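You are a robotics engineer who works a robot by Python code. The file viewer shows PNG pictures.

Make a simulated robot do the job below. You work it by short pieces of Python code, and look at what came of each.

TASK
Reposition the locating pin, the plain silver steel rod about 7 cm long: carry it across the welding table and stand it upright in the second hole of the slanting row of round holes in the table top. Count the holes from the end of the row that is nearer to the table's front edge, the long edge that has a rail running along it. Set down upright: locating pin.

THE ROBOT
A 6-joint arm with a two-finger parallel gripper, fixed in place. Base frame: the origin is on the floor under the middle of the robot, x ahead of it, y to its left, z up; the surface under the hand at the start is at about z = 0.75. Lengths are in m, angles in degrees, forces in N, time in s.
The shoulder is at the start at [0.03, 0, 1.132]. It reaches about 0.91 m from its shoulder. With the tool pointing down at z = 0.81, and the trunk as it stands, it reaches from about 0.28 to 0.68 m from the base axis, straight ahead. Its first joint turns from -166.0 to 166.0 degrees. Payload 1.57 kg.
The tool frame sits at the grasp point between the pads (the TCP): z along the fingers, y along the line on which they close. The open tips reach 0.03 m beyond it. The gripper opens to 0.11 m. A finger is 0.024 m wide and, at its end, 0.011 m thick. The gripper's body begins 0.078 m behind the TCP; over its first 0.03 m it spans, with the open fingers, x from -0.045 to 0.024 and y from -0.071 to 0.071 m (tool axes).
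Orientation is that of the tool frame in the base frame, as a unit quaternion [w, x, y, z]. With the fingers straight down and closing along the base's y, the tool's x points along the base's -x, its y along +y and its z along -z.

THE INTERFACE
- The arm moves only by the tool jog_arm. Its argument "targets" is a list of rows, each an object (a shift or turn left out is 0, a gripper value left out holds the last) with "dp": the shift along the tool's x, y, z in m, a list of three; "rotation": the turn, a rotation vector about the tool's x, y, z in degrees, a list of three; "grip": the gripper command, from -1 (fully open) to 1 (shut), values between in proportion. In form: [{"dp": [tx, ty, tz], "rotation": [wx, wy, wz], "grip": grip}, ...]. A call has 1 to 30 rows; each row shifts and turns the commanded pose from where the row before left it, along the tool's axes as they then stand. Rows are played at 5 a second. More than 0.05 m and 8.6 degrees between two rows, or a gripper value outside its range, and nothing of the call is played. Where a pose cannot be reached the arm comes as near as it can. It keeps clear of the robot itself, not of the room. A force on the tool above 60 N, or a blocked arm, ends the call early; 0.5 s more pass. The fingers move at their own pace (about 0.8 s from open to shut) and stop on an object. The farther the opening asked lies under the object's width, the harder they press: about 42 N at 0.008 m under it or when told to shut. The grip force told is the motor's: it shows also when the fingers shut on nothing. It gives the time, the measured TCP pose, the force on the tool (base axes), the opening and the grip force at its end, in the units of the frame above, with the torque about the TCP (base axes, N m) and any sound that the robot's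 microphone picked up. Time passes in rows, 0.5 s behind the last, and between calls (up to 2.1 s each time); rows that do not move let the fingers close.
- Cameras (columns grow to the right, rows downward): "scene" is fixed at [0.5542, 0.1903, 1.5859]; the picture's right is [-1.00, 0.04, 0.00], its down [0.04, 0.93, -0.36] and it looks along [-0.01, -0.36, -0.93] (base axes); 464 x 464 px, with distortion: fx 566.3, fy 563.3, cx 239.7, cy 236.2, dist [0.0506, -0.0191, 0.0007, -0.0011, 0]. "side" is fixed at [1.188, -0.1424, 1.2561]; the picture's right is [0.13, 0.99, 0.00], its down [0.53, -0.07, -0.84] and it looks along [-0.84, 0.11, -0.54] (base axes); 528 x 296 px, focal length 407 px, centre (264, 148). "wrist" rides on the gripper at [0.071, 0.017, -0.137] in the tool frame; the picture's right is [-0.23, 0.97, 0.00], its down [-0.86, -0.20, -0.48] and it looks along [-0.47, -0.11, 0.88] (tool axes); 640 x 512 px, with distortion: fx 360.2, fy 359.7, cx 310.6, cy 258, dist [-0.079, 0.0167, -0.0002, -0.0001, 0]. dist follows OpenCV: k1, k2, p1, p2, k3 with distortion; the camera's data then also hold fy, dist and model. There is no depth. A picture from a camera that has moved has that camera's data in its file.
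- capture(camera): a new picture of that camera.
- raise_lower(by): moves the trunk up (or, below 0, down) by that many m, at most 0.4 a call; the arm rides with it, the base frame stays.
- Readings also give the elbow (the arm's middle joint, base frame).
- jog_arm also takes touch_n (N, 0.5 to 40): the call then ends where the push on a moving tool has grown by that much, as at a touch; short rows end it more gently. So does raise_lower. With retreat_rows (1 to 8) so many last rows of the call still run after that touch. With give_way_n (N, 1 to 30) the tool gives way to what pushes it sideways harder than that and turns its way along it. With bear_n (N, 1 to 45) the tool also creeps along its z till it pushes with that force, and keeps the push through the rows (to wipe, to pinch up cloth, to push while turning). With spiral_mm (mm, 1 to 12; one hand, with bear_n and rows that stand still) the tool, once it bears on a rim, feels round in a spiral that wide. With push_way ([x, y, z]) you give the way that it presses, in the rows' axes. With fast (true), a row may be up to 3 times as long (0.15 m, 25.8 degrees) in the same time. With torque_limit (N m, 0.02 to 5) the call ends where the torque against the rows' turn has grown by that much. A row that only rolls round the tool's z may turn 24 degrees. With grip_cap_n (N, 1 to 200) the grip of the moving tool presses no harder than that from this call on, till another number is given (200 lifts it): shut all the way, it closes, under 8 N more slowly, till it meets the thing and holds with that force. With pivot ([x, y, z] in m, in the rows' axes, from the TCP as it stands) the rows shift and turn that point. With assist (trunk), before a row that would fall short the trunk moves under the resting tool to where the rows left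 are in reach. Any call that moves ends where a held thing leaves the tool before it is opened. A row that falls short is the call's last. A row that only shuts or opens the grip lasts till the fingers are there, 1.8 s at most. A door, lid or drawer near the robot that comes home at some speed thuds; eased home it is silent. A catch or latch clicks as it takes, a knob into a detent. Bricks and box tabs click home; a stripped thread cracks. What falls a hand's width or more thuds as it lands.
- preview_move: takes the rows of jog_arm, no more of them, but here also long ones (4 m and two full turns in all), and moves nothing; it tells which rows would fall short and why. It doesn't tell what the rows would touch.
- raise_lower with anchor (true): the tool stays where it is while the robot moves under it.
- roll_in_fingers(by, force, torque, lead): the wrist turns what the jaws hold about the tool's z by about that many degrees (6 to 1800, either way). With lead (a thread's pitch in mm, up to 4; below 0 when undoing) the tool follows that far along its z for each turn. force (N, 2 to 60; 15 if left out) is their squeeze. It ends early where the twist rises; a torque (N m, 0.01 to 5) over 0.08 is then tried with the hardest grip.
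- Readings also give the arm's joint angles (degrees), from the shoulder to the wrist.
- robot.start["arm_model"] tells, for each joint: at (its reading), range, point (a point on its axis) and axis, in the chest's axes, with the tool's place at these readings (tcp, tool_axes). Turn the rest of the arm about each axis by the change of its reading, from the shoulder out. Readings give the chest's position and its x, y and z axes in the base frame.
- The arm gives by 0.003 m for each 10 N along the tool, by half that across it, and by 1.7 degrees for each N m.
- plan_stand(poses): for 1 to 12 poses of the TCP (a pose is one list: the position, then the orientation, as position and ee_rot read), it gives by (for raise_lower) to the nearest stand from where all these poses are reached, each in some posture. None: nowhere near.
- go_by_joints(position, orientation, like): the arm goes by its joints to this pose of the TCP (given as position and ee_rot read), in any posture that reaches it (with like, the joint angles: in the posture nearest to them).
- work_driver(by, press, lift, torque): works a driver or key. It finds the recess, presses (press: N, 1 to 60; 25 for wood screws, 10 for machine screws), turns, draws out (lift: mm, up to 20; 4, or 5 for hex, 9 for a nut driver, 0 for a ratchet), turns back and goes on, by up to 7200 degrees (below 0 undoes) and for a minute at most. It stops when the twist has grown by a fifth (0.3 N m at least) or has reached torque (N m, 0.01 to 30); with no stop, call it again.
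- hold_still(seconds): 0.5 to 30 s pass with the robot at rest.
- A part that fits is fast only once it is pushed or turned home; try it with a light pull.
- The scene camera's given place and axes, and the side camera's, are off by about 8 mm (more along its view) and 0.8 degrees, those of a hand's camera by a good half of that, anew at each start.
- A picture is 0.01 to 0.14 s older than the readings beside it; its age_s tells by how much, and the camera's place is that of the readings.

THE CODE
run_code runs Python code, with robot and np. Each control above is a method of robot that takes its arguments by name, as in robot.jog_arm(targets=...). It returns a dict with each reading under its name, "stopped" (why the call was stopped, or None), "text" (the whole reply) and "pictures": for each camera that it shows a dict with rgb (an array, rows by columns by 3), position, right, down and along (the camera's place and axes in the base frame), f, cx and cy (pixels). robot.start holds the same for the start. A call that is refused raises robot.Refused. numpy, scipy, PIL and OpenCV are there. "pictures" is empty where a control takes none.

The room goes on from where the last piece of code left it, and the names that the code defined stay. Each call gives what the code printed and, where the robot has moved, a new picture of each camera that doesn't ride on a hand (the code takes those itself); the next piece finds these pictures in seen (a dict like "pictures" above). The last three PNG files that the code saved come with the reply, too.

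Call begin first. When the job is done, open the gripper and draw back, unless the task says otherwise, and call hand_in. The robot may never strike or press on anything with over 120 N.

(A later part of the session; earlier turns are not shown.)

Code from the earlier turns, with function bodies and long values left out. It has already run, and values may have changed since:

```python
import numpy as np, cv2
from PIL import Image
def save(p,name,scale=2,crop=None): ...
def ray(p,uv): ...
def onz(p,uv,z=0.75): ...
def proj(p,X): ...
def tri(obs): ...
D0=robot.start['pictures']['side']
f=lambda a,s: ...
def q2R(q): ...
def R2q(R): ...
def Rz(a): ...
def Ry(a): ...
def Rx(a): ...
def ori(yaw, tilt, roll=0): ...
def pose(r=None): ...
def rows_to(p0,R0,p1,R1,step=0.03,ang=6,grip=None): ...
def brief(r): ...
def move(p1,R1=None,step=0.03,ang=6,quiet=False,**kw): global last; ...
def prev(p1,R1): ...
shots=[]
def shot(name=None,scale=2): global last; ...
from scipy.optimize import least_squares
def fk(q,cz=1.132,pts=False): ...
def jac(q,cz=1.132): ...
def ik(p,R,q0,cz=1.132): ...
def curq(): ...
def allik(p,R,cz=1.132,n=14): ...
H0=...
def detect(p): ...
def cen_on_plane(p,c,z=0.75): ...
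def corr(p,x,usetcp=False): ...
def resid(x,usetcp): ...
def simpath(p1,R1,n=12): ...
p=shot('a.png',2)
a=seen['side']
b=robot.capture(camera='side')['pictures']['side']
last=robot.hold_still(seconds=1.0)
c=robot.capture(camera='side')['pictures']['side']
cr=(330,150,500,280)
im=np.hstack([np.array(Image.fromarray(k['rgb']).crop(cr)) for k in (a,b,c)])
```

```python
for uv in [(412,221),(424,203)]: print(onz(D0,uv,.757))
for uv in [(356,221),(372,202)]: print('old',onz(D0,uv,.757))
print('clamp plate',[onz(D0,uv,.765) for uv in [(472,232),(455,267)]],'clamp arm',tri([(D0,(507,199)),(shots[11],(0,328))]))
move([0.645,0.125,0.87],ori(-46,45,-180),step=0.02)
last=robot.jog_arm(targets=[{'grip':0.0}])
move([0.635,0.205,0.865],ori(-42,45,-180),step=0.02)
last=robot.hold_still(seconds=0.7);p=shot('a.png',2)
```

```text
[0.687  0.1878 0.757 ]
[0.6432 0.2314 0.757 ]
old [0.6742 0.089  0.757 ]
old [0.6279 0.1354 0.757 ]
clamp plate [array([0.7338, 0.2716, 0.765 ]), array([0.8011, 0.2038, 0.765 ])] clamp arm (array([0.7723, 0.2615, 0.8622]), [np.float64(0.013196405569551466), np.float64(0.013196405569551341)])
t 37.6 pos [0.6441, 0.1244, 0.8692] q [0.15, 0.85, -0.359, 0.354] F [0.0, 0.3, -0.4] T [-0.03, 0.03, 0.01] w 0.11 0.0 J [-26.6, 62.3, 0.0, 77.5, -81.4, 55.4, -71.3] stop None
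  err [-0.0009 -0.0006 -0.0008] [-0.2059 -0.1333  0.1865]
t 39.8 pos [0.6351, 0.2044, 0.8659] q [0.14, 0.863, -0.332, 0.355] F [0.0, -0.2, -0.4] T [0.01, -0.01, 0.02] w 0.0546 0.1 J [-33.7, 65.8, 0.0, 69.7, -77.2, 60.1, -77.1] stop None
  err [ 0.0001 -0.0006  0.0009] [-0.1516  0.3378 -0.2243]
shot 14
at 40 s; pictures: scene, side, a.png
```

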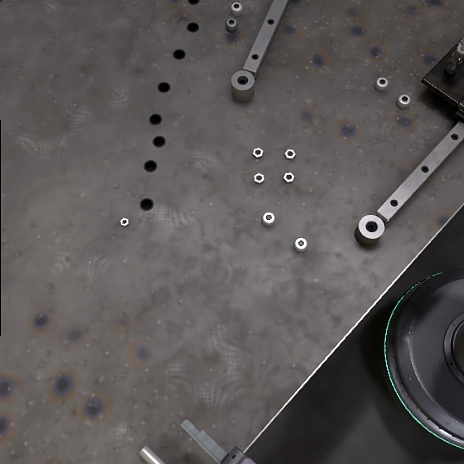

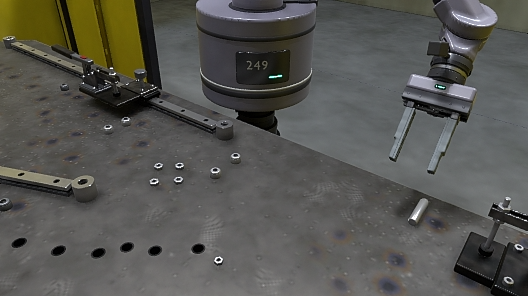

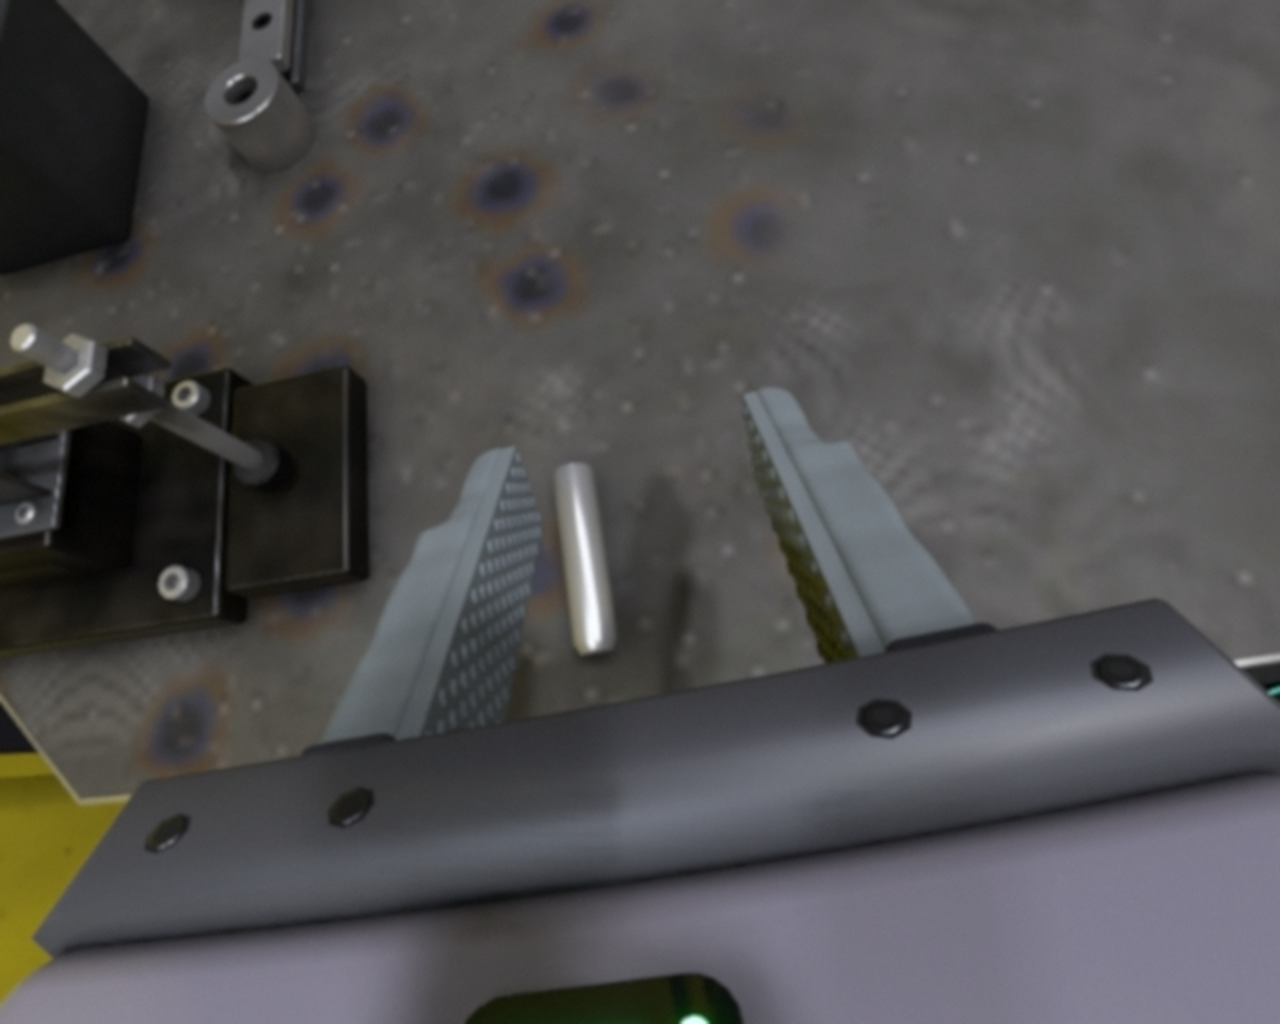

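```python
H1=np.array([[0.7085,-0.1752,.75],[0.7046,-0.2453,.75],[0.6918,-0.2917,.75],[0.6983,-0.3352,.75],[0.686,-0.401,.75],[0.6597,-0.471,.75],[0.635,-0.53,.75],[0.635,-0.593,.75]])
def getobs(ids):
    o=[]
    for si in ids:
        p=shots[si]
        for ci,co in detect(p):
            c,r,sd=cen_on_plane(p,co)
            d=np.linalg.norm(H1[:,:2]-c,axis=1);k=d.argmin()
            if d[k]<0.02 and sd<0.0008 and 0.009<r<0.014: o.append((si,k,proj(p,[c[0],c[1],.75])[0]))
    return o
obs=getobs(range(11));print([(s,k) for s,k,_ in obs if s>8])
sol=least_squares(resid,np.r_[np.zeros(6),.75,H0[:,:2].ravel()],args=(True,),x_scale='jac')
XC=sol.x;rr=sol.fun[:-3].reshape(-1,2);print(rr.std(),XC[:7],XC[7:].reshape(8,2)[:3])
for s in range(11): print('  ',s,np.mean([r for r,o in zip(rr,obs) if o[0]==s],0))
def C(p): return corr(p,XC,True)
ZT=XC[6]
for si,ends in [(11,[(608,471),(638,652)]),(14,[(573,463),(596,654)])]:
    a,b=[onz(C(shots[si]),f(e,2),ZT+.008) for e in ends];d=a-b
    print(si,a,b,np.linalg.norm(d),np.degrees(np.arctan2(d[1],d[0])))
# finger corners in the tool frame
pc=C(shots[12])
for uv,y in [((411,472),.055),((441,546),.055),((860,370),-.055),((864,452),-.055)]:
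    o,v=ray(pc,f(uv,2));o=pc['tR'].T@(o-pc['tp']);v=pc['tR'].T@v
    print(o+v*(0.03-o[2])/v[2])
save(shots[14],'c.png',7,(240,215,350,345))
```

```text
[(9, np.int64(1)), (9, np.int64(2)), (9, np.int64(3)), (9, np.int64(4)), (9, np.int64(6)), (10, np.int64(0)), (10, np.int64(1)), (10, np.int64(2)), (10, np.int64(3))]
0.5192945732999691 [ 0.1141 -0.3001  0.1409 -0.0034 -0.0016  0.0018  0.7492] [[ 0.7053 -0.1788]
 [ 0.7011 -0.248 ]
 [ 0.6877 -0.2942]]
   0 [-0.1013  0.2978]
   1 [-0.2017 -0.8417]
   2 [0.4955 0.1138]
   3 [-0.9411  0.3093]
   4 [-0.0783 -0.2755]
   5 [-0.144   0.3635]
   6 [-0.4763  0.0135]
   7 [-0.3684  0.1778]
   8 [ 0.4707 -0.0486]
   9 [0.6855 0.7385]
   10 [ 0.4593 -0.6406]
11 [0.6874 0.0893 0.7572] [0.6364 0.1422 0.7572] 0.07352434866980173 -46.03794381799093
14 [0.7003 0.1866 0.7572] [0.6474 0.2379 0.7572] 0.07369940573778286 -44.047900765244
[ 0.0116 -0.0555  0.03  ]
[-0.0108 -0.0556  0.03  ]
[0.0123 0.0573 0.03  ]
[-0.0091  0.0565  0.03  ]
at 40 s; pictures: c.png
```

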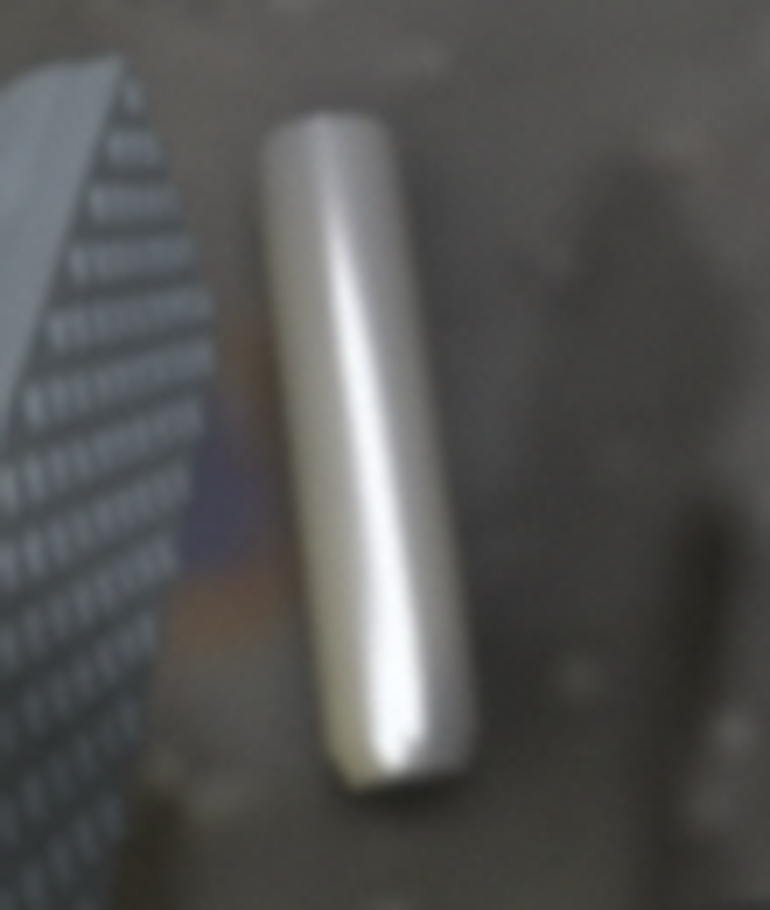

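```python
pc=C(shots[14])
print('clamp foot',onz(pc,f((262,465),2),.775),'plate',[onz(pc,f(u,2),.765) for u in [(348,370),(350,575)]])
o,v=ray(pc,f((25,338),2));print([o+v*(z-o[2])/v[2] for z in (.85,.87,.89)])
r=prev([0.685,0.195,0.83],ori(-44,32,-180))
if 'every row' in r['text']:
    move([0.685,0.195,0.83],ori(-44,32,-180),step=0.015,ang=4)
    last=robot.hold_still(seconds=0.7);p=shot('a.png',1.5)
    u=proj(C(p),[0.674,0.212,.757])[0].astype(int)
    save(p,'b.png',7,(u[0]-55,u[1]-80,u[0]+55,u[1]+80))
```

```text
clamp foot [0.7967 0.2625 0.775 ] plate [array([0.803 , 0.2113, 0.765 ]), array([0.7402, 0.2731, 0.765 ])]
[array([0.8392, 0.2708, 0.85  ]), array([0.8092, 0.2649, 0.87  ]), array([0.7792, 0.259 , 0.89  ])]
every row is in reach
t 42.0 pos [0.6857, 0.1948, 0.8299] q [0.104, 0.891, -0.36, 0.257] F [0.4, 0.2, -0.5] T [0.05, 0.03, 0.04] w 0.0546 0.0 J [-26.8, 76.9, 0.0, 45.1, -55.6, 62.4, -103.6] stop None
  err [ 0.0007 -0.0002 -0.0001] [-0.1411 -0.1223 -0.0061]
shot 15
at 43 s; pictures: scene, side, a.png, b.png
```

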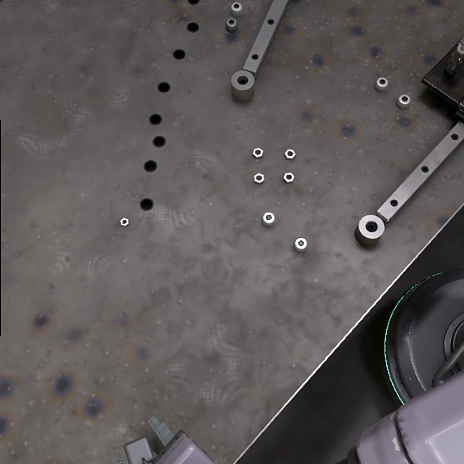

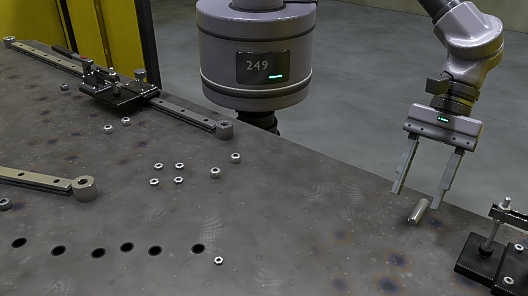

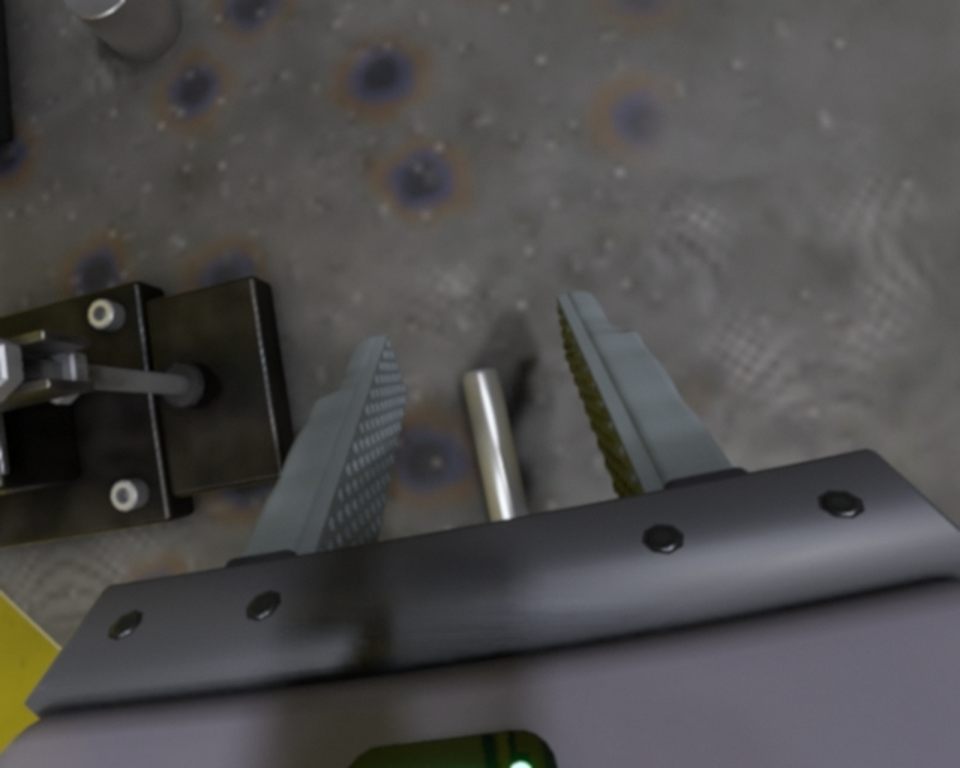

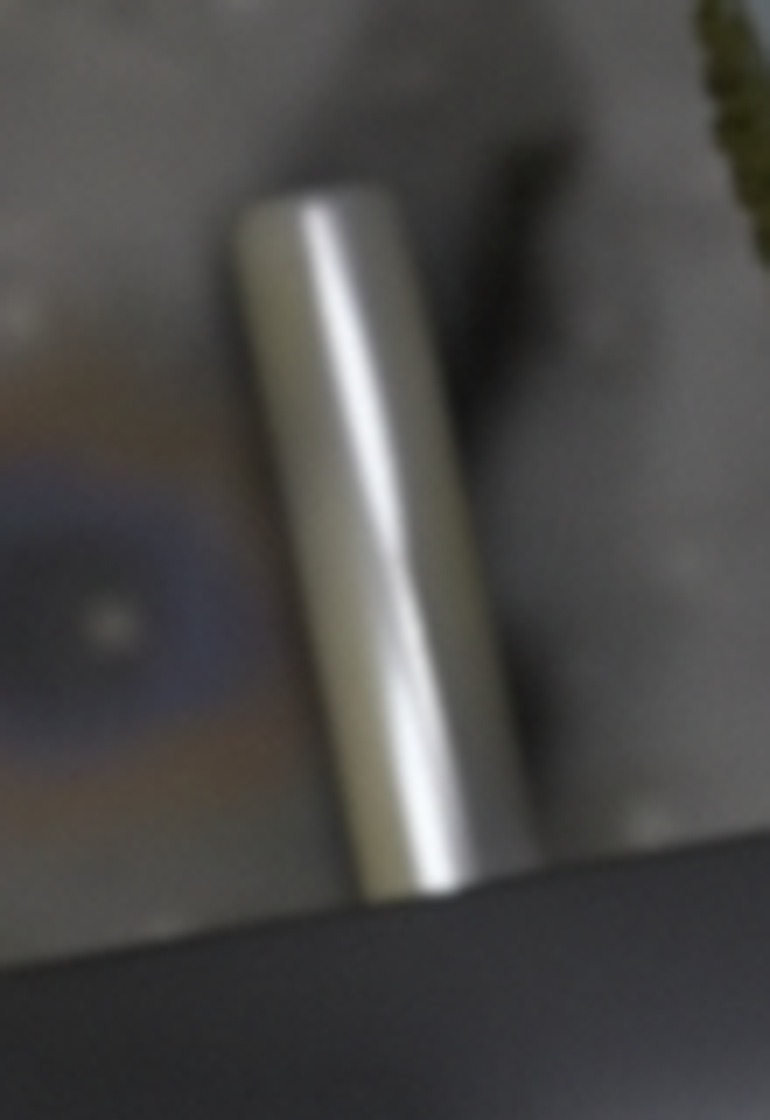

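```python
def cylmask_pts(a,b,r,n=48):
    d=(b-a)/np.linalg.norm(b-a);u=np.cross(d,[0.3,0.5,0.8]);u/=np.linalg.norm(u);v=np.cross(d,u)
    t=np.linspace(0,2*np.pi,n,endpoint=False);ring=r*(np.outer(np.cos(t),u)+np.outer(np.sin(t),v))
    return a+ring,b+ring
def overlay(p,cyls,name,crop,scale=6,circles=()):
    im=np.array(Image.fromarray(p['rgb']).crop(crop).resize(((crop[2]-crop[0])*scale,(crop[3]-crop[1])*scale),Image.BICUBIC))
    im=np.clip((im/255.)**0.75*255,0,255).astype(np.uint8).copy()
    T=lambda X:((proj(p,X)+.5-np.array(crop[:2]))*scale-.5)
    for a,b,r in cyls:
        A,B=cylmask_pts(a,b,r)
        h=cv2.convexHull(np.round(T(np.vstack([A,B]))).astype(np.int32));cv2.polylines(im,[h],True,(255,0,0),1)
    for c,r in circles:
        A,_=cylmask_pts(np.array(c),np.array(c)+[0,0,1],r);cv2.polylines(im,[np.round(T(A)).astype(np.int32)],True,(0,255,0),1)
    Image.fromarray(im).save(name)
move([0.650,0.235,0.83],ori(-44,45,-180),step=0.015,ang=4)
move([0.650,0.235,0.80],ori(-44,45,-180),step=0.01)
last=robot.hold_still(seconds=0.7);p=shot('a.png',1.5)
A=np.array([np.cos(np.radians(-44)),np.sin(np.radians(-44)),0])
near=np.array([0.6484,0.2369,.7572]);far=near+0.07*A
u=proj(C(p),(near+far)/2)[0].astype(int)
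overlay(C(p),[(near,far,.008)],'b.png',(u[0]-70,u[1]-90,u[0]+70,u[1]+90))
```

```text
t 43.9 pos [0.6503, 0.2345, 0.8309] q [0.14, 0.858, -0.345, 0.353] F [0.4, -1.4, 0.1] T [0.0, 0.02, 0.0] w 0.0546 0.1 J [-35.4, 76.1, 0.0, 53.7, -74.2, 65.7, -83.0] stop None
  err [ 0.0003 -0.0005  0.0009] [0.3801 0.12   0.2691]
t 45.0 pos [0.6505, 0.2361, 0.7981] q [0.146, 0.854, -0.349, 0.357] F [0.0, 0.5, -0.2] T [-0.03, -0.03, 0.0] w 0.0546 0.0 J [-35.7, 81.3, 0.0, 48.9, -75.1, 66.6, -82.1] stop None
  err [ 0.0005  0.0011 -0.0019] [-0.2707 -0.2631 -0.4606]
shot 16
at 46 s; pictures: scene, side, a.png, b.png
```

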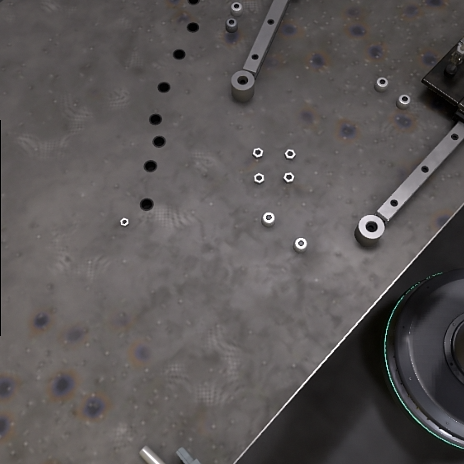

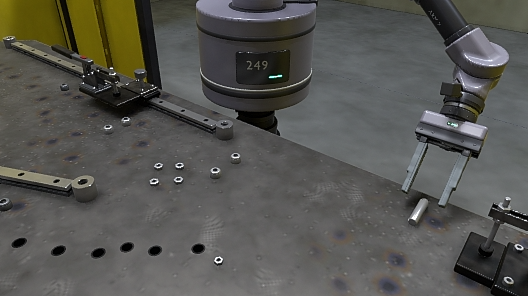

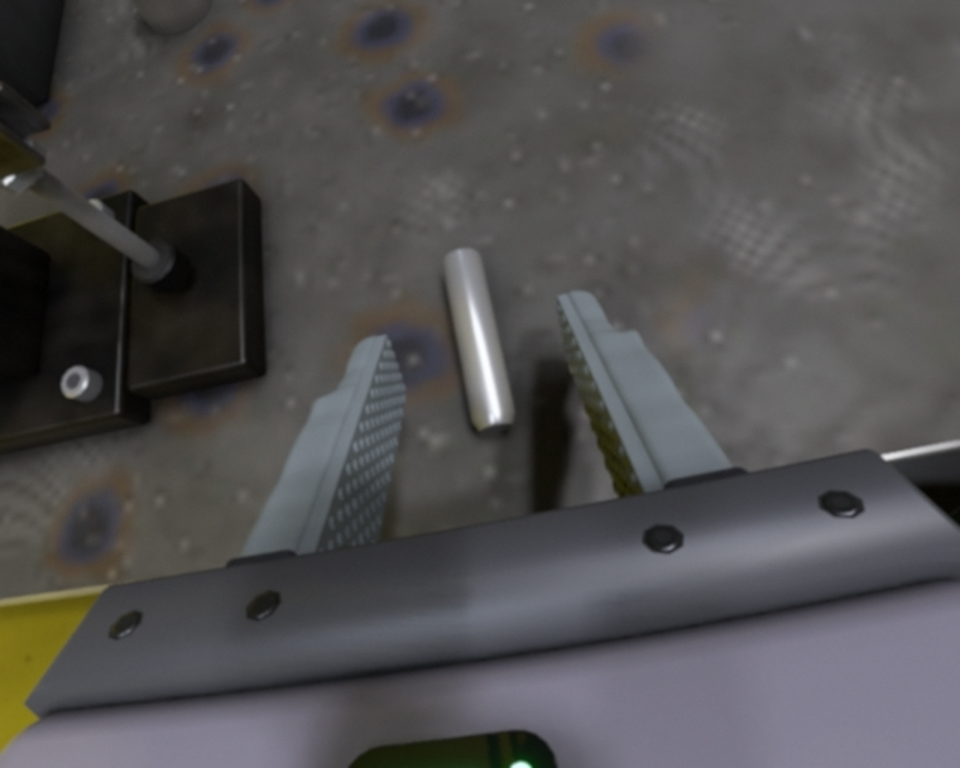

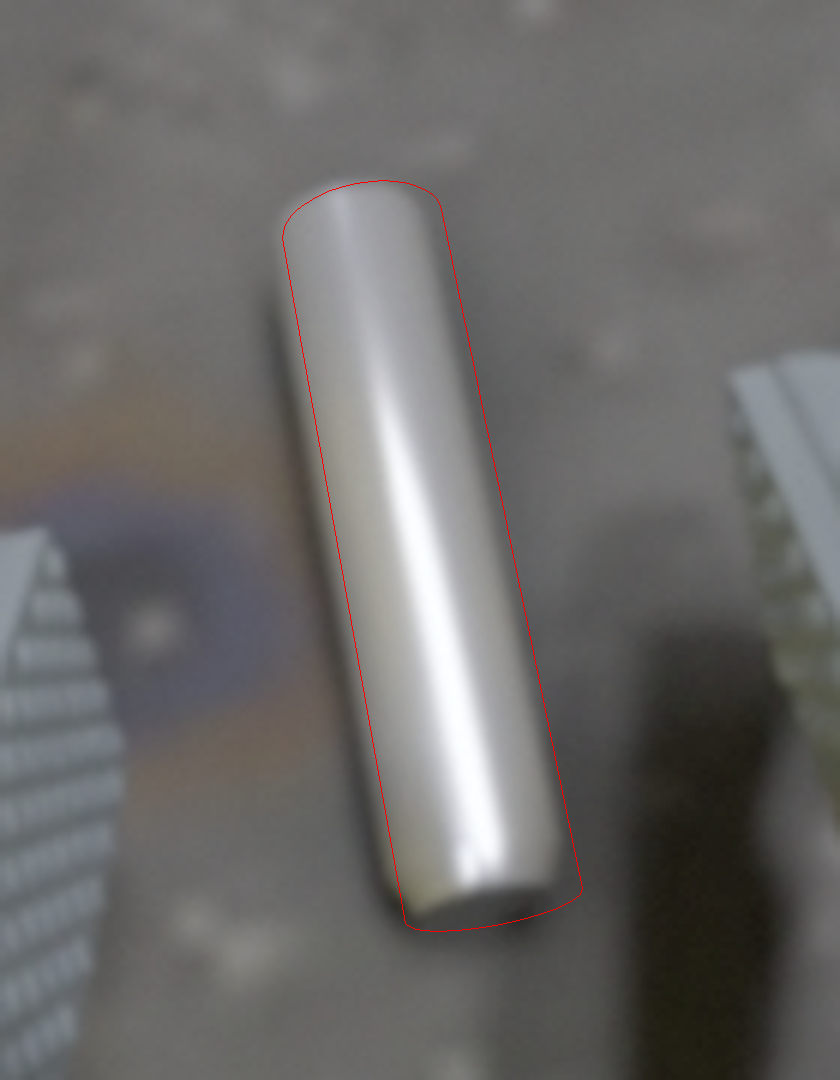

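```python
Rg=ori(-44.4,45,-180)
move([0.6512,0.2352,0.788],Rg,step=0.005)
move([0.6512,0.2352,0.774],Rg,step=0.001,touch_n=3)
print(last['text'])
last=robot.hold_still(seconds=0.6);print(last['text']);p=shot('a.png',1.5)
```

```text
t 46.6 pos [0.651, 0.2348, 0.7881] q [0.147, 0.856, -0.349, 0.353] F [-0.1, -0.2, 0.3] T [-0.03, 0.04, 0.01] w 0.0546 0.1 J [-35.5, 83.1, 0.0, 46.9, -74.5, 66.7, -83.1] stop None
  err [-0.0002 -0.0004  0.0001] [-0.1764  0.2511 -0.0874]
t 49.5 pos [0.649, 0.2346, 0.7795] q [0.146, 0.856, -0.348, 0.353] F [-0.2, -0.3, 0.8] T [0.04, -0.02, 0.0] w 0.0546 0.0 J [-35.5, 84.5, 0.0, 45.6, -74.5, 66.6, -82.9] stop stopped in row 12: the force on the tool changed by as much as was asked; the commanded pose now lies on the row's line, as far along as the tool got
  err [-0.0022 -0.0006  0.0055] [-0.119   0.2278  0.0512]
t: 49.5
position: [0.649, 0.2346, 0.7795]
ee_rot: [0.146, 0.856, -0.348, 0.353]
force: [-0.2, -0.3, 0.8]
torque: [0.04, -0.02, 0.0]
gripper_width: 0.0546
grip_force: 0.0
joint angles: [-35.5, 84.5, 0.0, 45.6, -74.5, 66.6, -82.9]
elbow: [0.311, 0.1982, 1.1266]
joints allow a turn about the tool's z of: [250.0, -90.0]
trunk travel left (down, up): [-0.124, 0.466]
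chest position: [0.0003, 0.0012, 1.1307]
chest axes: [[1.0, 0.0, 0.0], [0.0, 1.0, 0.0], [0.0, 0.0, 1.0]]
stopped in row 12: the force on the tool changed by as much as was asked; the commanded pose now lies on the row's line, as far along as the tool got
t: 50.1
position: [0.649, 0.2346, 0.7795]
ee_rot: [0.147, 0.856, -0.348, 0.354]
force: [0.2, 0.6, 0.3]
mean force: [0.44, 0.09, 0.44]
torque: [-0.01, -0.01, 0.0]
gripper_width: 0.0546
grip_force: 0.3
joint angles: [-35.5, 84.4, 0.0, 45.6, -74.5, 66.6, -82.9]
elbow: [0.3105, 0.2003, 1.1274]
trunk travel left (down, up): [-0.124, 0.466]
chest position: [0.0003, 0.0012, 1.1307]
chest axes: [[1.0, 0.0, 0.0], [0.0, 1.0, 0.0], [0.0, 0.0, 1.0]]
shot 17
at 50 s; pictures: scene, side, a.png
```

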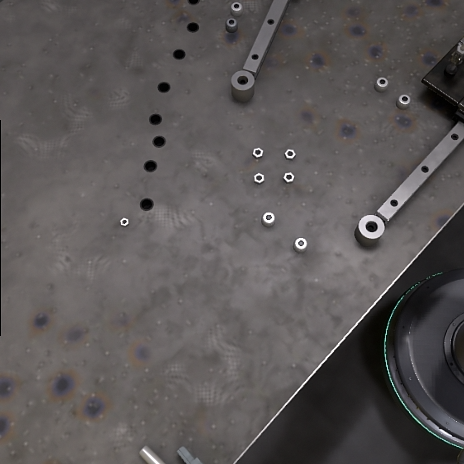

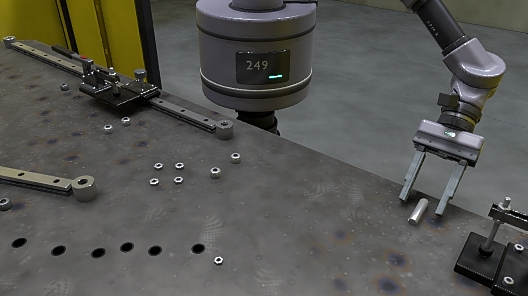

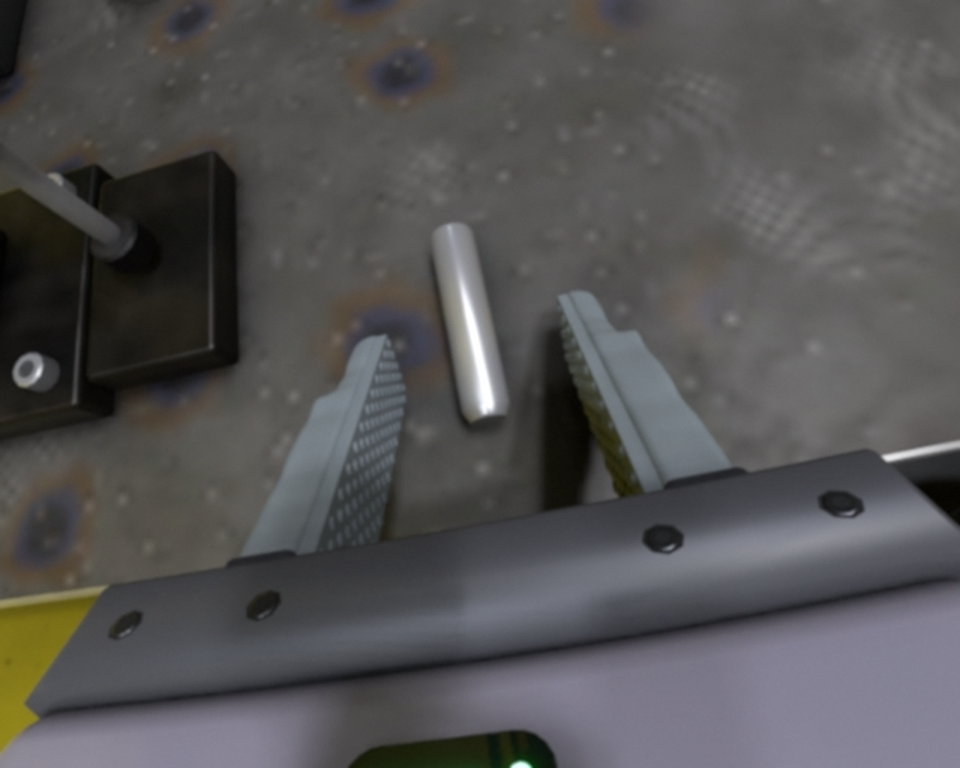

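```python
def jog(dw=(0,0,0),rw=(0,0,0),n=1,extra=0,grip=None,**kw):
    global last
    p0,R0=pose()
    row={'dp':[float(x) for x in R0.T@np.array(dw)/n],'rotation':[float(x) for x in R0.T@np.array(rw,float)/n]}
    if grip is not None: row['grip']=grip
    last=robot.jog_arm(targets=[row]*n+[{}]*extra,**kw);brief(last);return last
jog(0.004*A+0.001*np.array([0.69,0.72,0])+[0,0,0.0007],n=2,extra=1)
last=robot.jog_arm(targets=[{'grip':0.5}]);brief(last)
shot('a.png',1.5)
last=robot.jog_arm(targets=[{'grip':1.0},{},{},{}],grip_cap_n=12);brief(last)
last=robot.jog_arm(targets=[{'grip':1.0},{},{},{}],grip_cap_n=200);print(last['text'])
pg=shot('b.png',1.5)
```

```text
t 50.8 pos [0.6527, 0.2318, 0.7805] q [0.146, 0.856, -0.348, 0.353] F [-0.2, -0.3, -0.7] T [0.0, 0.01, 0.02] w 0.0546 0.1 J [-35.2, 84.9, 0.0, 44.5, -74.3, 66.8, -83.9] stop None
t 51.6 pos [0.6527, 0.2318, 0.7805] q [0.146, 0.856, -0.348, 0.353] F [-0.6, 0.4, 0.3] T [-0.01, -0.02, 0.05] w 0.0277 0.1 J [-35.2, 84.9, 0.0, 44.5, -74.3, 66.7, -83.8] stop None
shot 18
t 53.6 pos [0.6527, 0.2318, 0.7805] q [0.146, 0.856, -0.348, 0.353] F [0.1, 0.3, -0.2] T [0.02, 0.01, 0.04] w 0.0155 11.1 J [-35.2, 84.9, 0.0, 44.5, -74.3, 66.8, -83.8] stop None
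t: 54.5
position: [0.6527, 0.2318, 0.7805]
ee_rot: [0.146, 0.856, -0.348, 0.353]
force: [0.5, -0.5, -0.6]
mean force: [0.0, -0.19, 0.43]
torque: [0.01, -0.01, -0.01]
gripper_width: 0.0149
grip_force: 41.0
joint angles: [-35.2, 84.9, 0.0, 44.5, -74.3, 66.8, -83.8]
elbow: [0.3099, 0.2009, 1.1245]
joints allow a turn about the tool's z of: [250.0, -90.0]
trunk travel left (down, up): [-0.124, 0.466]
chest position: [0.0003, 0.0012, 1.1307]
chest axes: [[1.0, 0.0, 0.0], [0.0, 1.0, 0.0], [0.0, 0.0, 1.0]]
shot 19
at 55 s; pictures: scene, side, a.png, b.png
```

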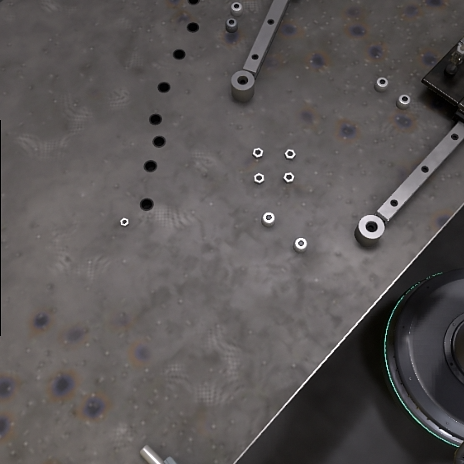

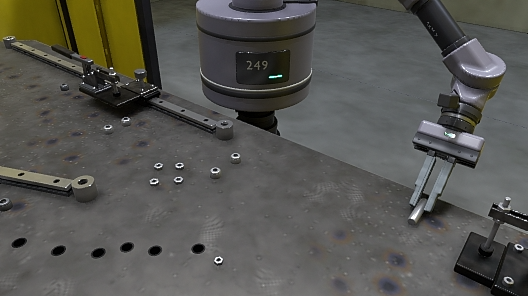

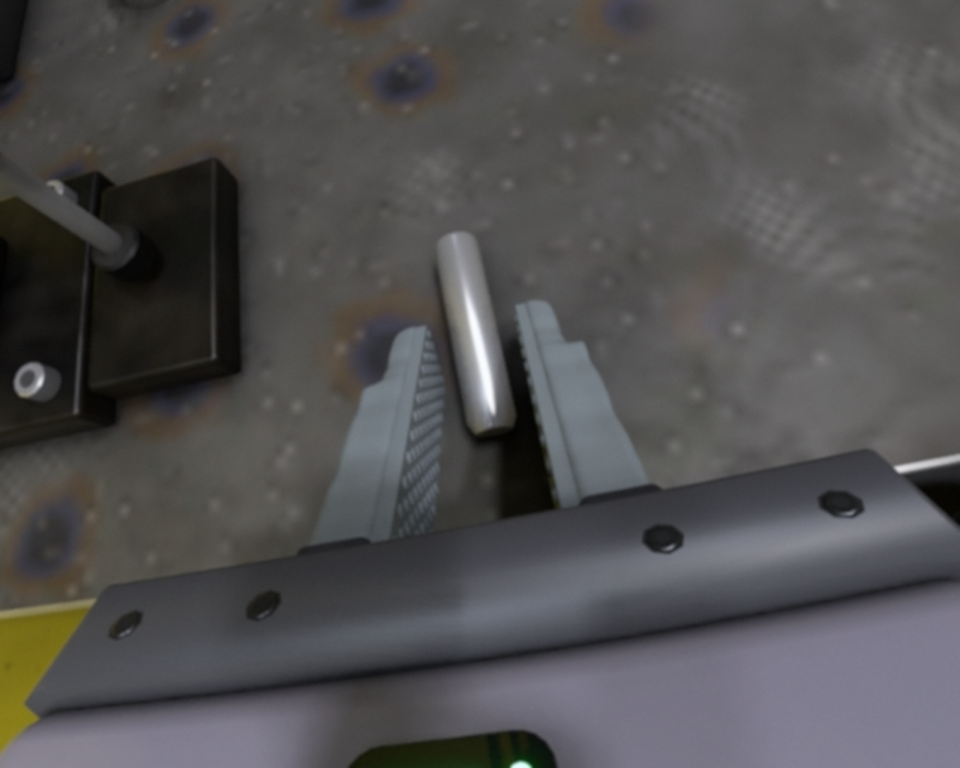

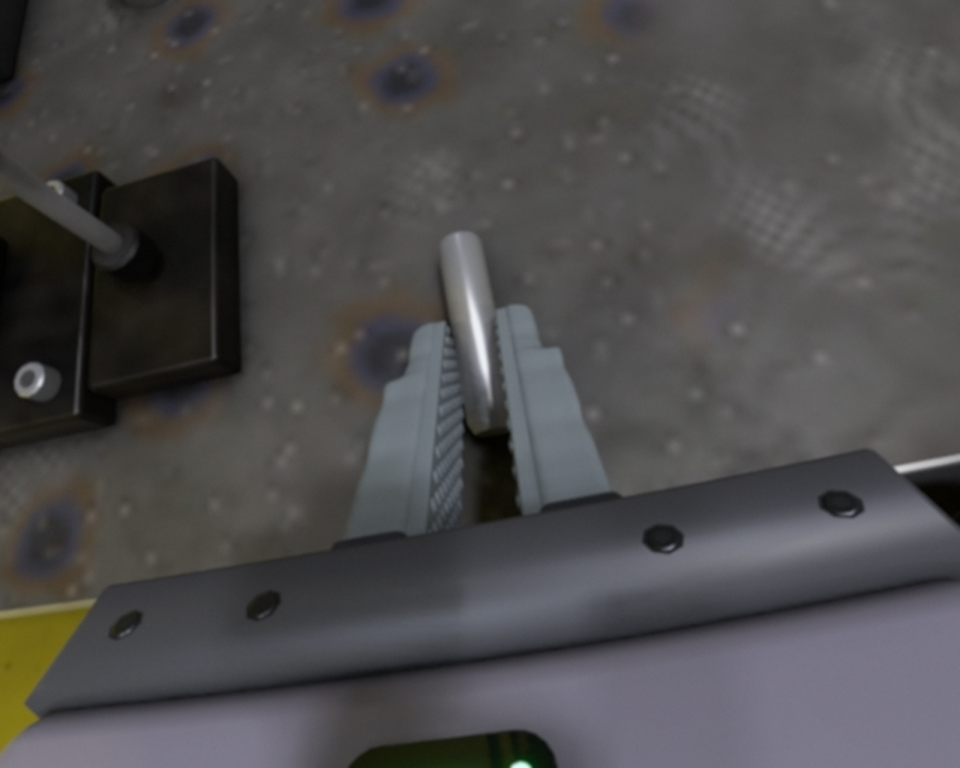

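```python
pG,RGr=pose()
jog([0,0,0.02],n=4,extra=1)
p1=shot()
jog([-0.02,-0.02,0.07],n=5,extra=1)
last=robot.hold_still(seconds=2);print(last['text'])
p2=shot()
cr=(260,135,380,315)
save(np.hstack([np.array(Image.fromarray(k['rgb']).crop(cr)) for k in (pg,p1,p2)]),'a.png',4)
```

```text
t 55.6 pos [0.6535, 0.2328, 0.7998] q [0.146, 0.856, -0.348, 0.353] F [0.4, -0.9, -0.6] T [0.06, 0.01, 0.0] w 0.0149 41.9 J [-35.1, 81.7, 0.0, 47.5, -74.2, 66.8, -84.1] stop None
shot 20
t 57.1 pos [0.633, 0.2119, 0.8696] q [0.146, 0.856, -0.348, 0.354] F [0.6, 0.3, -2.1] T [-0.02, 0.05, -0.02] w 0.0149 41.9 J [-34.6, 66.5, 0.0, 67.2, -76.0, 63.3, -78.6] stop None
t: 59.1
position: [0.633, 0.212, 0.8696]
ee_rot: [0.145, 0.856, -0.347, 0.354]
force: [-0.4, -0.2, -1.6]
mean force: [-0.09, 0.12, -1.09]
torque: [0.01, 0.03, -0.03]
gripper_width: 0.0149
grip_force: 41.8
joint angles: [-34.6, 66.5, 0.0, 67.2, -76.0, 63.2, -78.5]
elbow: [0.301, 0.1867, 1.2351]
trunk travel left (down, up): [-0.124, 0.466]
chest position: [0.0004, 0.0012, 1.1307]
chest axes: [[1.0, 0.0, -0.0001], [0.0, 1.0, 0.0], [0.0001, 0.0, 1.0]]
shot 21
at 59 s; pictures: scene, side, a.png
```

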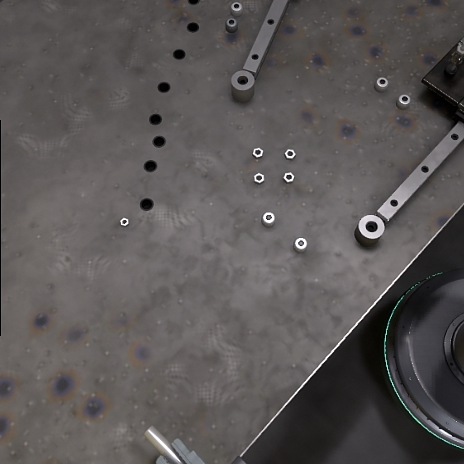

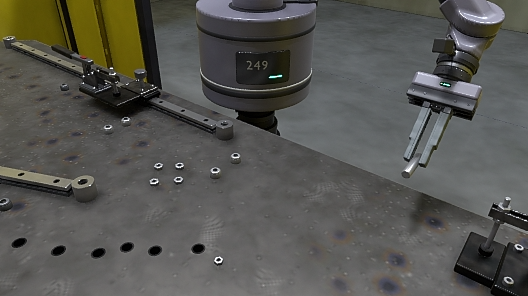

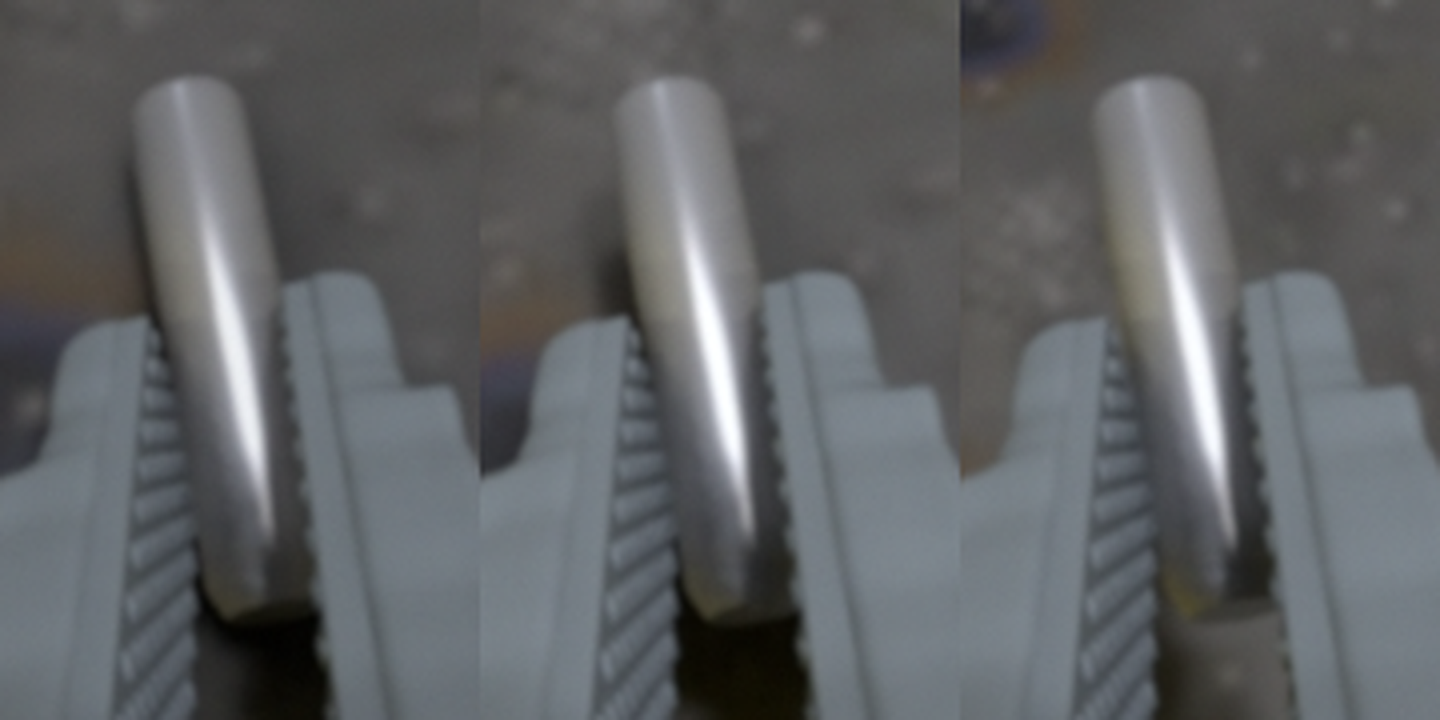

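```python
# pin pose in the tool frame
yh=RGr[:,1];Ag=np.cross([0,0,1],yh);Ag/=np.linalg.norm(Ag)
if Ag@A<0:Ag=-Ag
At=RGr.T@Ag;print('At',At,np.degrees(np.arctan2(At[0],At[2])))
c0=RGr.T@np.array([0,0,0.7575-pG[2]])   # axis point under the TCP
def toolcam(p):
    q=C(p);Rt=q['tR'].T;q=dict(q)
    q['position']=Rt@(q['position']-q['tp'])
    for k in('right','down','along'):q[k]=Rt@q[k]
    return q
farT=c0+At*(Ag@(far-pG));print('farT',farT,'c0',c0)
overlay(toolcam(p2),[(farT-0.07*At,farT,.008)],'a.png',(260,135,380,315))
move([0.62,0.10,0.92],ori(-46,45,-180),step=0.02)
move([0.64,-0.05,0.92],ori(-52,45,-90),step=0.02,ang=4)
move([0.67,-0.20,0.92],ori(-57,45,0),step=0.02,ang=4)
last=robot.hold_still(seconds=0.7);p=shot()
overlay(toolcam(p),[(farT-0.07*At,farT,.008)],'b.png',(260,135,380,315))
```

```text
At [ 0.7081 -0.      0.7061] 45.07954888466625
farT [ 0.0286 -0.0001  0.061 ] c0 [-0.0162 -0.0001  0.0163]
t 61.0 pos [0.6206, 0.1008, 0.9194] q [0.149, 0.85, -0.361, 0.352] F [-1.4, 0.4, -1.2] T [0.05, -0.01, -0.01] w 0.0149 42.0 J [-25.4, 52.1, 0.0, 88.7, -82.3, 54.0, -70.1] stop None
  err [ 0.0006  0.0008 -0.0006] [ 0.0552 -0.014  -0.0024]
t 66.3 pos [0.6408, -0.0503, 0.9205] q [0.127, -0.301, 0.873, -0.362] F [-0.4, -0.1, -0.6] T [0.01, 0.01, 0.01] w 0.0149 41.8 J [-9.5, 50.5, 0.0, 91.8, -87.3, 46.4, 21.4] stop None
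  err [ 0.0008 -0.0003  0.0005] [ 0.0408 -0.2459  0.1378]
t 71.7 pos [0.6694, -0.2006, 0.9204] q [0.335, 0.439, 0.813, -0.183] F [0.1, -0.3, -0.8] T [0.0, 0.02, -0.01] w 0.0149 41.8 J [5.9, 55.5, 0.0, 80.7, -83.3, 40.8, 99.7] stop None
  err [-0.0006 -0.0006  0.0004] [-0.0193  0.222   0.1827]
shot 22
at 72 s; pictures: scene, side, a.png, b.png
```

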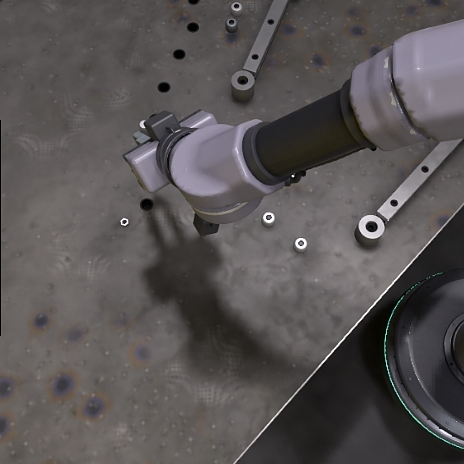

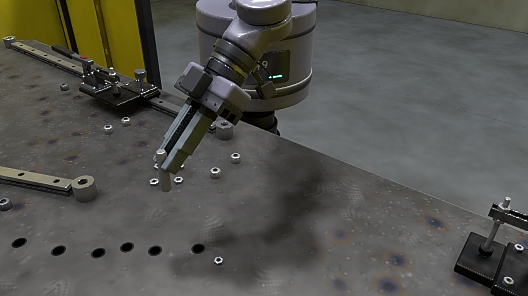

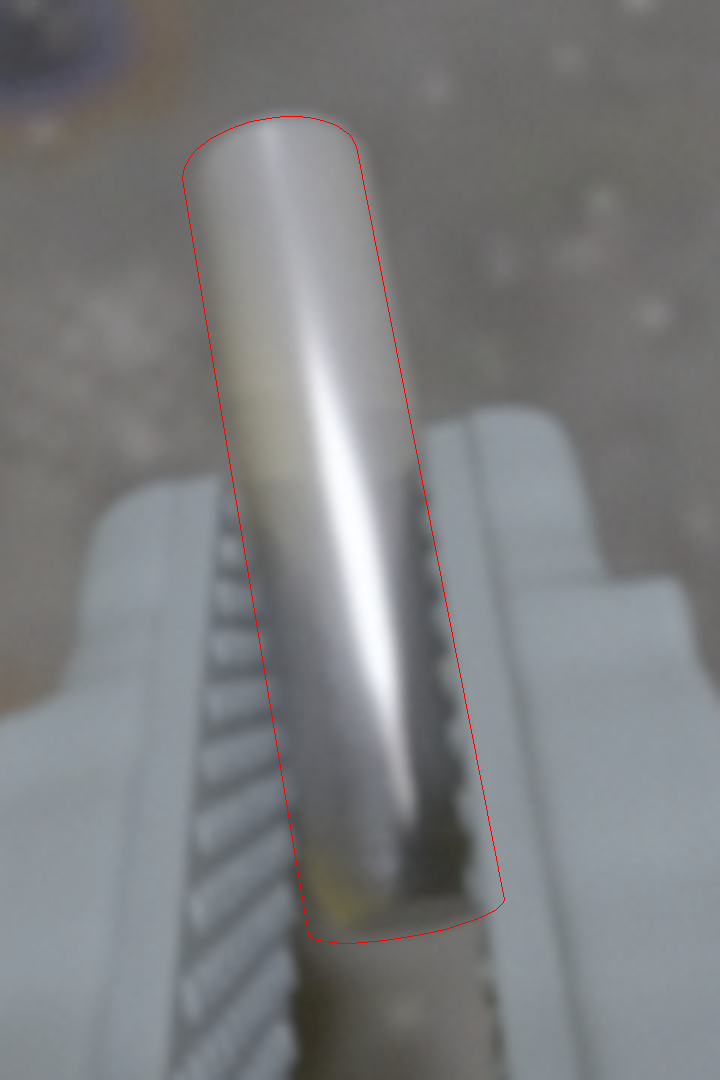

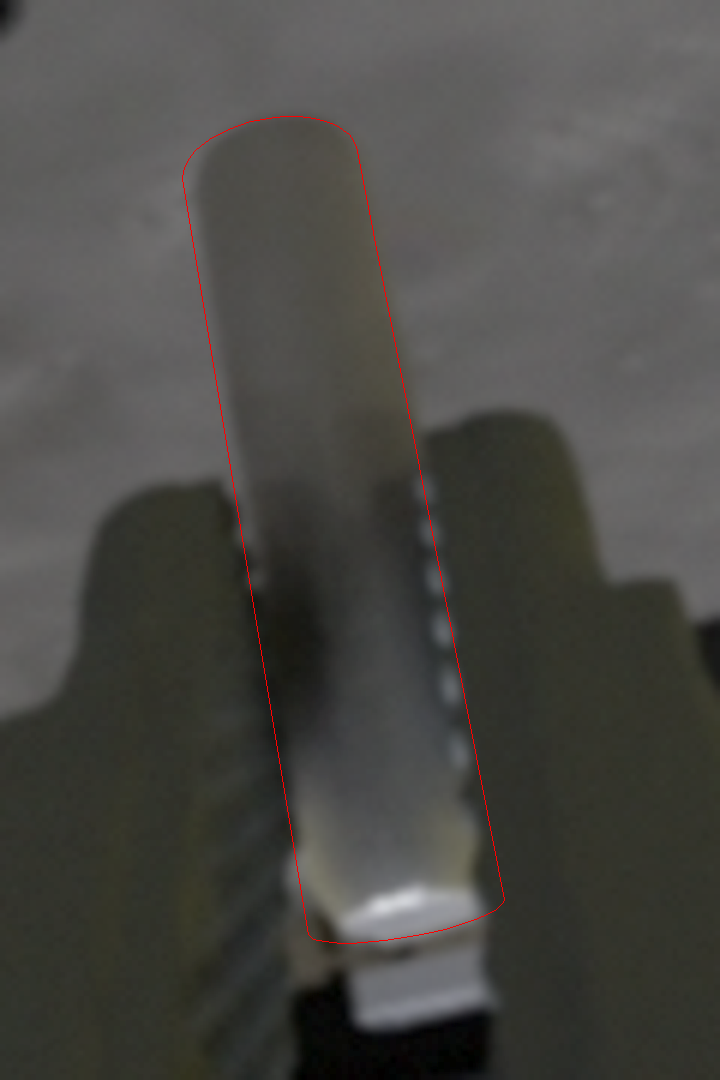

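```python
farT[1]=0.0003
HOLE=np.array([0.7011,-0.248,0.7495])
RP=ori(-57,45.08,0);print(RP@At)
def tcp_for(b,R=None): 
    R=RP if R is None else R
    return np.array(b)-R@farT
def tip():
    p,R=pose();return p+R@farT
move(tcp_for(HOLE+[0,0,0.05]),RP,step=0.02)
move(tcp_for(HOLE+[0,0,0.012]),RP,step=0.008)
last=robot.hold_still(seconds=0.8);p=shot('a.png',1.5)
def report(p,z=None):
    z=HOLE[2] if z is None else z
    pc=C(p);out={}
    for ci,co in detect(p):
        c,r,sd=cen_on_plane(pc,co,z);c1,r1,_=cen_on_plane(pc,ci,z)
        k=np.linalg.norm(XC[7:].reshape(8,2)-c,axis=1).argmin()
        print('hole',k,c,'d',round(2000*r,2),round(2000*r1,2),'sd',round(sd*1000,2),'off',(c-XC[7:].reshape(8,2)[k])*1000);out[k]=c
    print('tip',p['tp']+p['tR']@farT,'axis',p['tR']@At)
    return out
report(p)
b=p['tp']+p['tR']@farT
overlay(C(p),[(b-0.07*p['tR']@At,b,.008)],'b.png',(255,105,365,215),8,circles=[(HOLE,.0085),(HOLE,.0113)])
s=robot.capture(camera='side')['pictures']['side'];save(s,'c.png',7,(110,170,230,280))
```

```text
[ 0. -0. -1.]
t 73.6 pos [0.6871, -0.2275, 0.8616] q [0.337, 0.44, 0.812, -0.183] F [0.2, 0.3, -0.4] T [0.03, 0.02, -0.01] w 0.0149 41.8 J [8.6, 65.5, 0.0, 71.5, -85.2, 38.4, 101.2] stop None
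  err [-0.0012  0.0014 -0.0013] [-0.0356  0.02    0.0809]
t 75.2 pos [0.6884, -0.2309, 0.825] q [0.336, 0.443, 0.811, -0.183] F [0.3, -0.5, -2.1] T [0.03, -0.01, -0.01] w 0.0149 42.1 J [8.6, 70.7, 0.0, 67.8, -87.1, 38.3, 104.0] stop None
  err [ 0.0001 -0.002   0.0001] [ 0.1097  0.0116 -0.2695]
shot 23
hole 2 [ 0.6877 -0.2945] d 22.63 16.53 sd 0.12 off [-0.0207 -0.3636]
hole 3 [ 0.6948 -0.3381] d 23.02 16.98 sd 0.27 off [-0.0631 -0.1551]
hole 4 [ 0.6818 -0.4033] d 22.65 15.77 sd 0.23 off [-0.0485 -0.3074]
hole 5 [ 0.6555 -0.4729] d 23.4 14.58 sd 0.34 off [-0.1865 -0.1055]
tip [ 0.7013 -0.2499  0.7617] axis [-0.0002  0.0019 -1.    ]
at 76 s; pictures: scene, side, a.png, b.png, c.png
```

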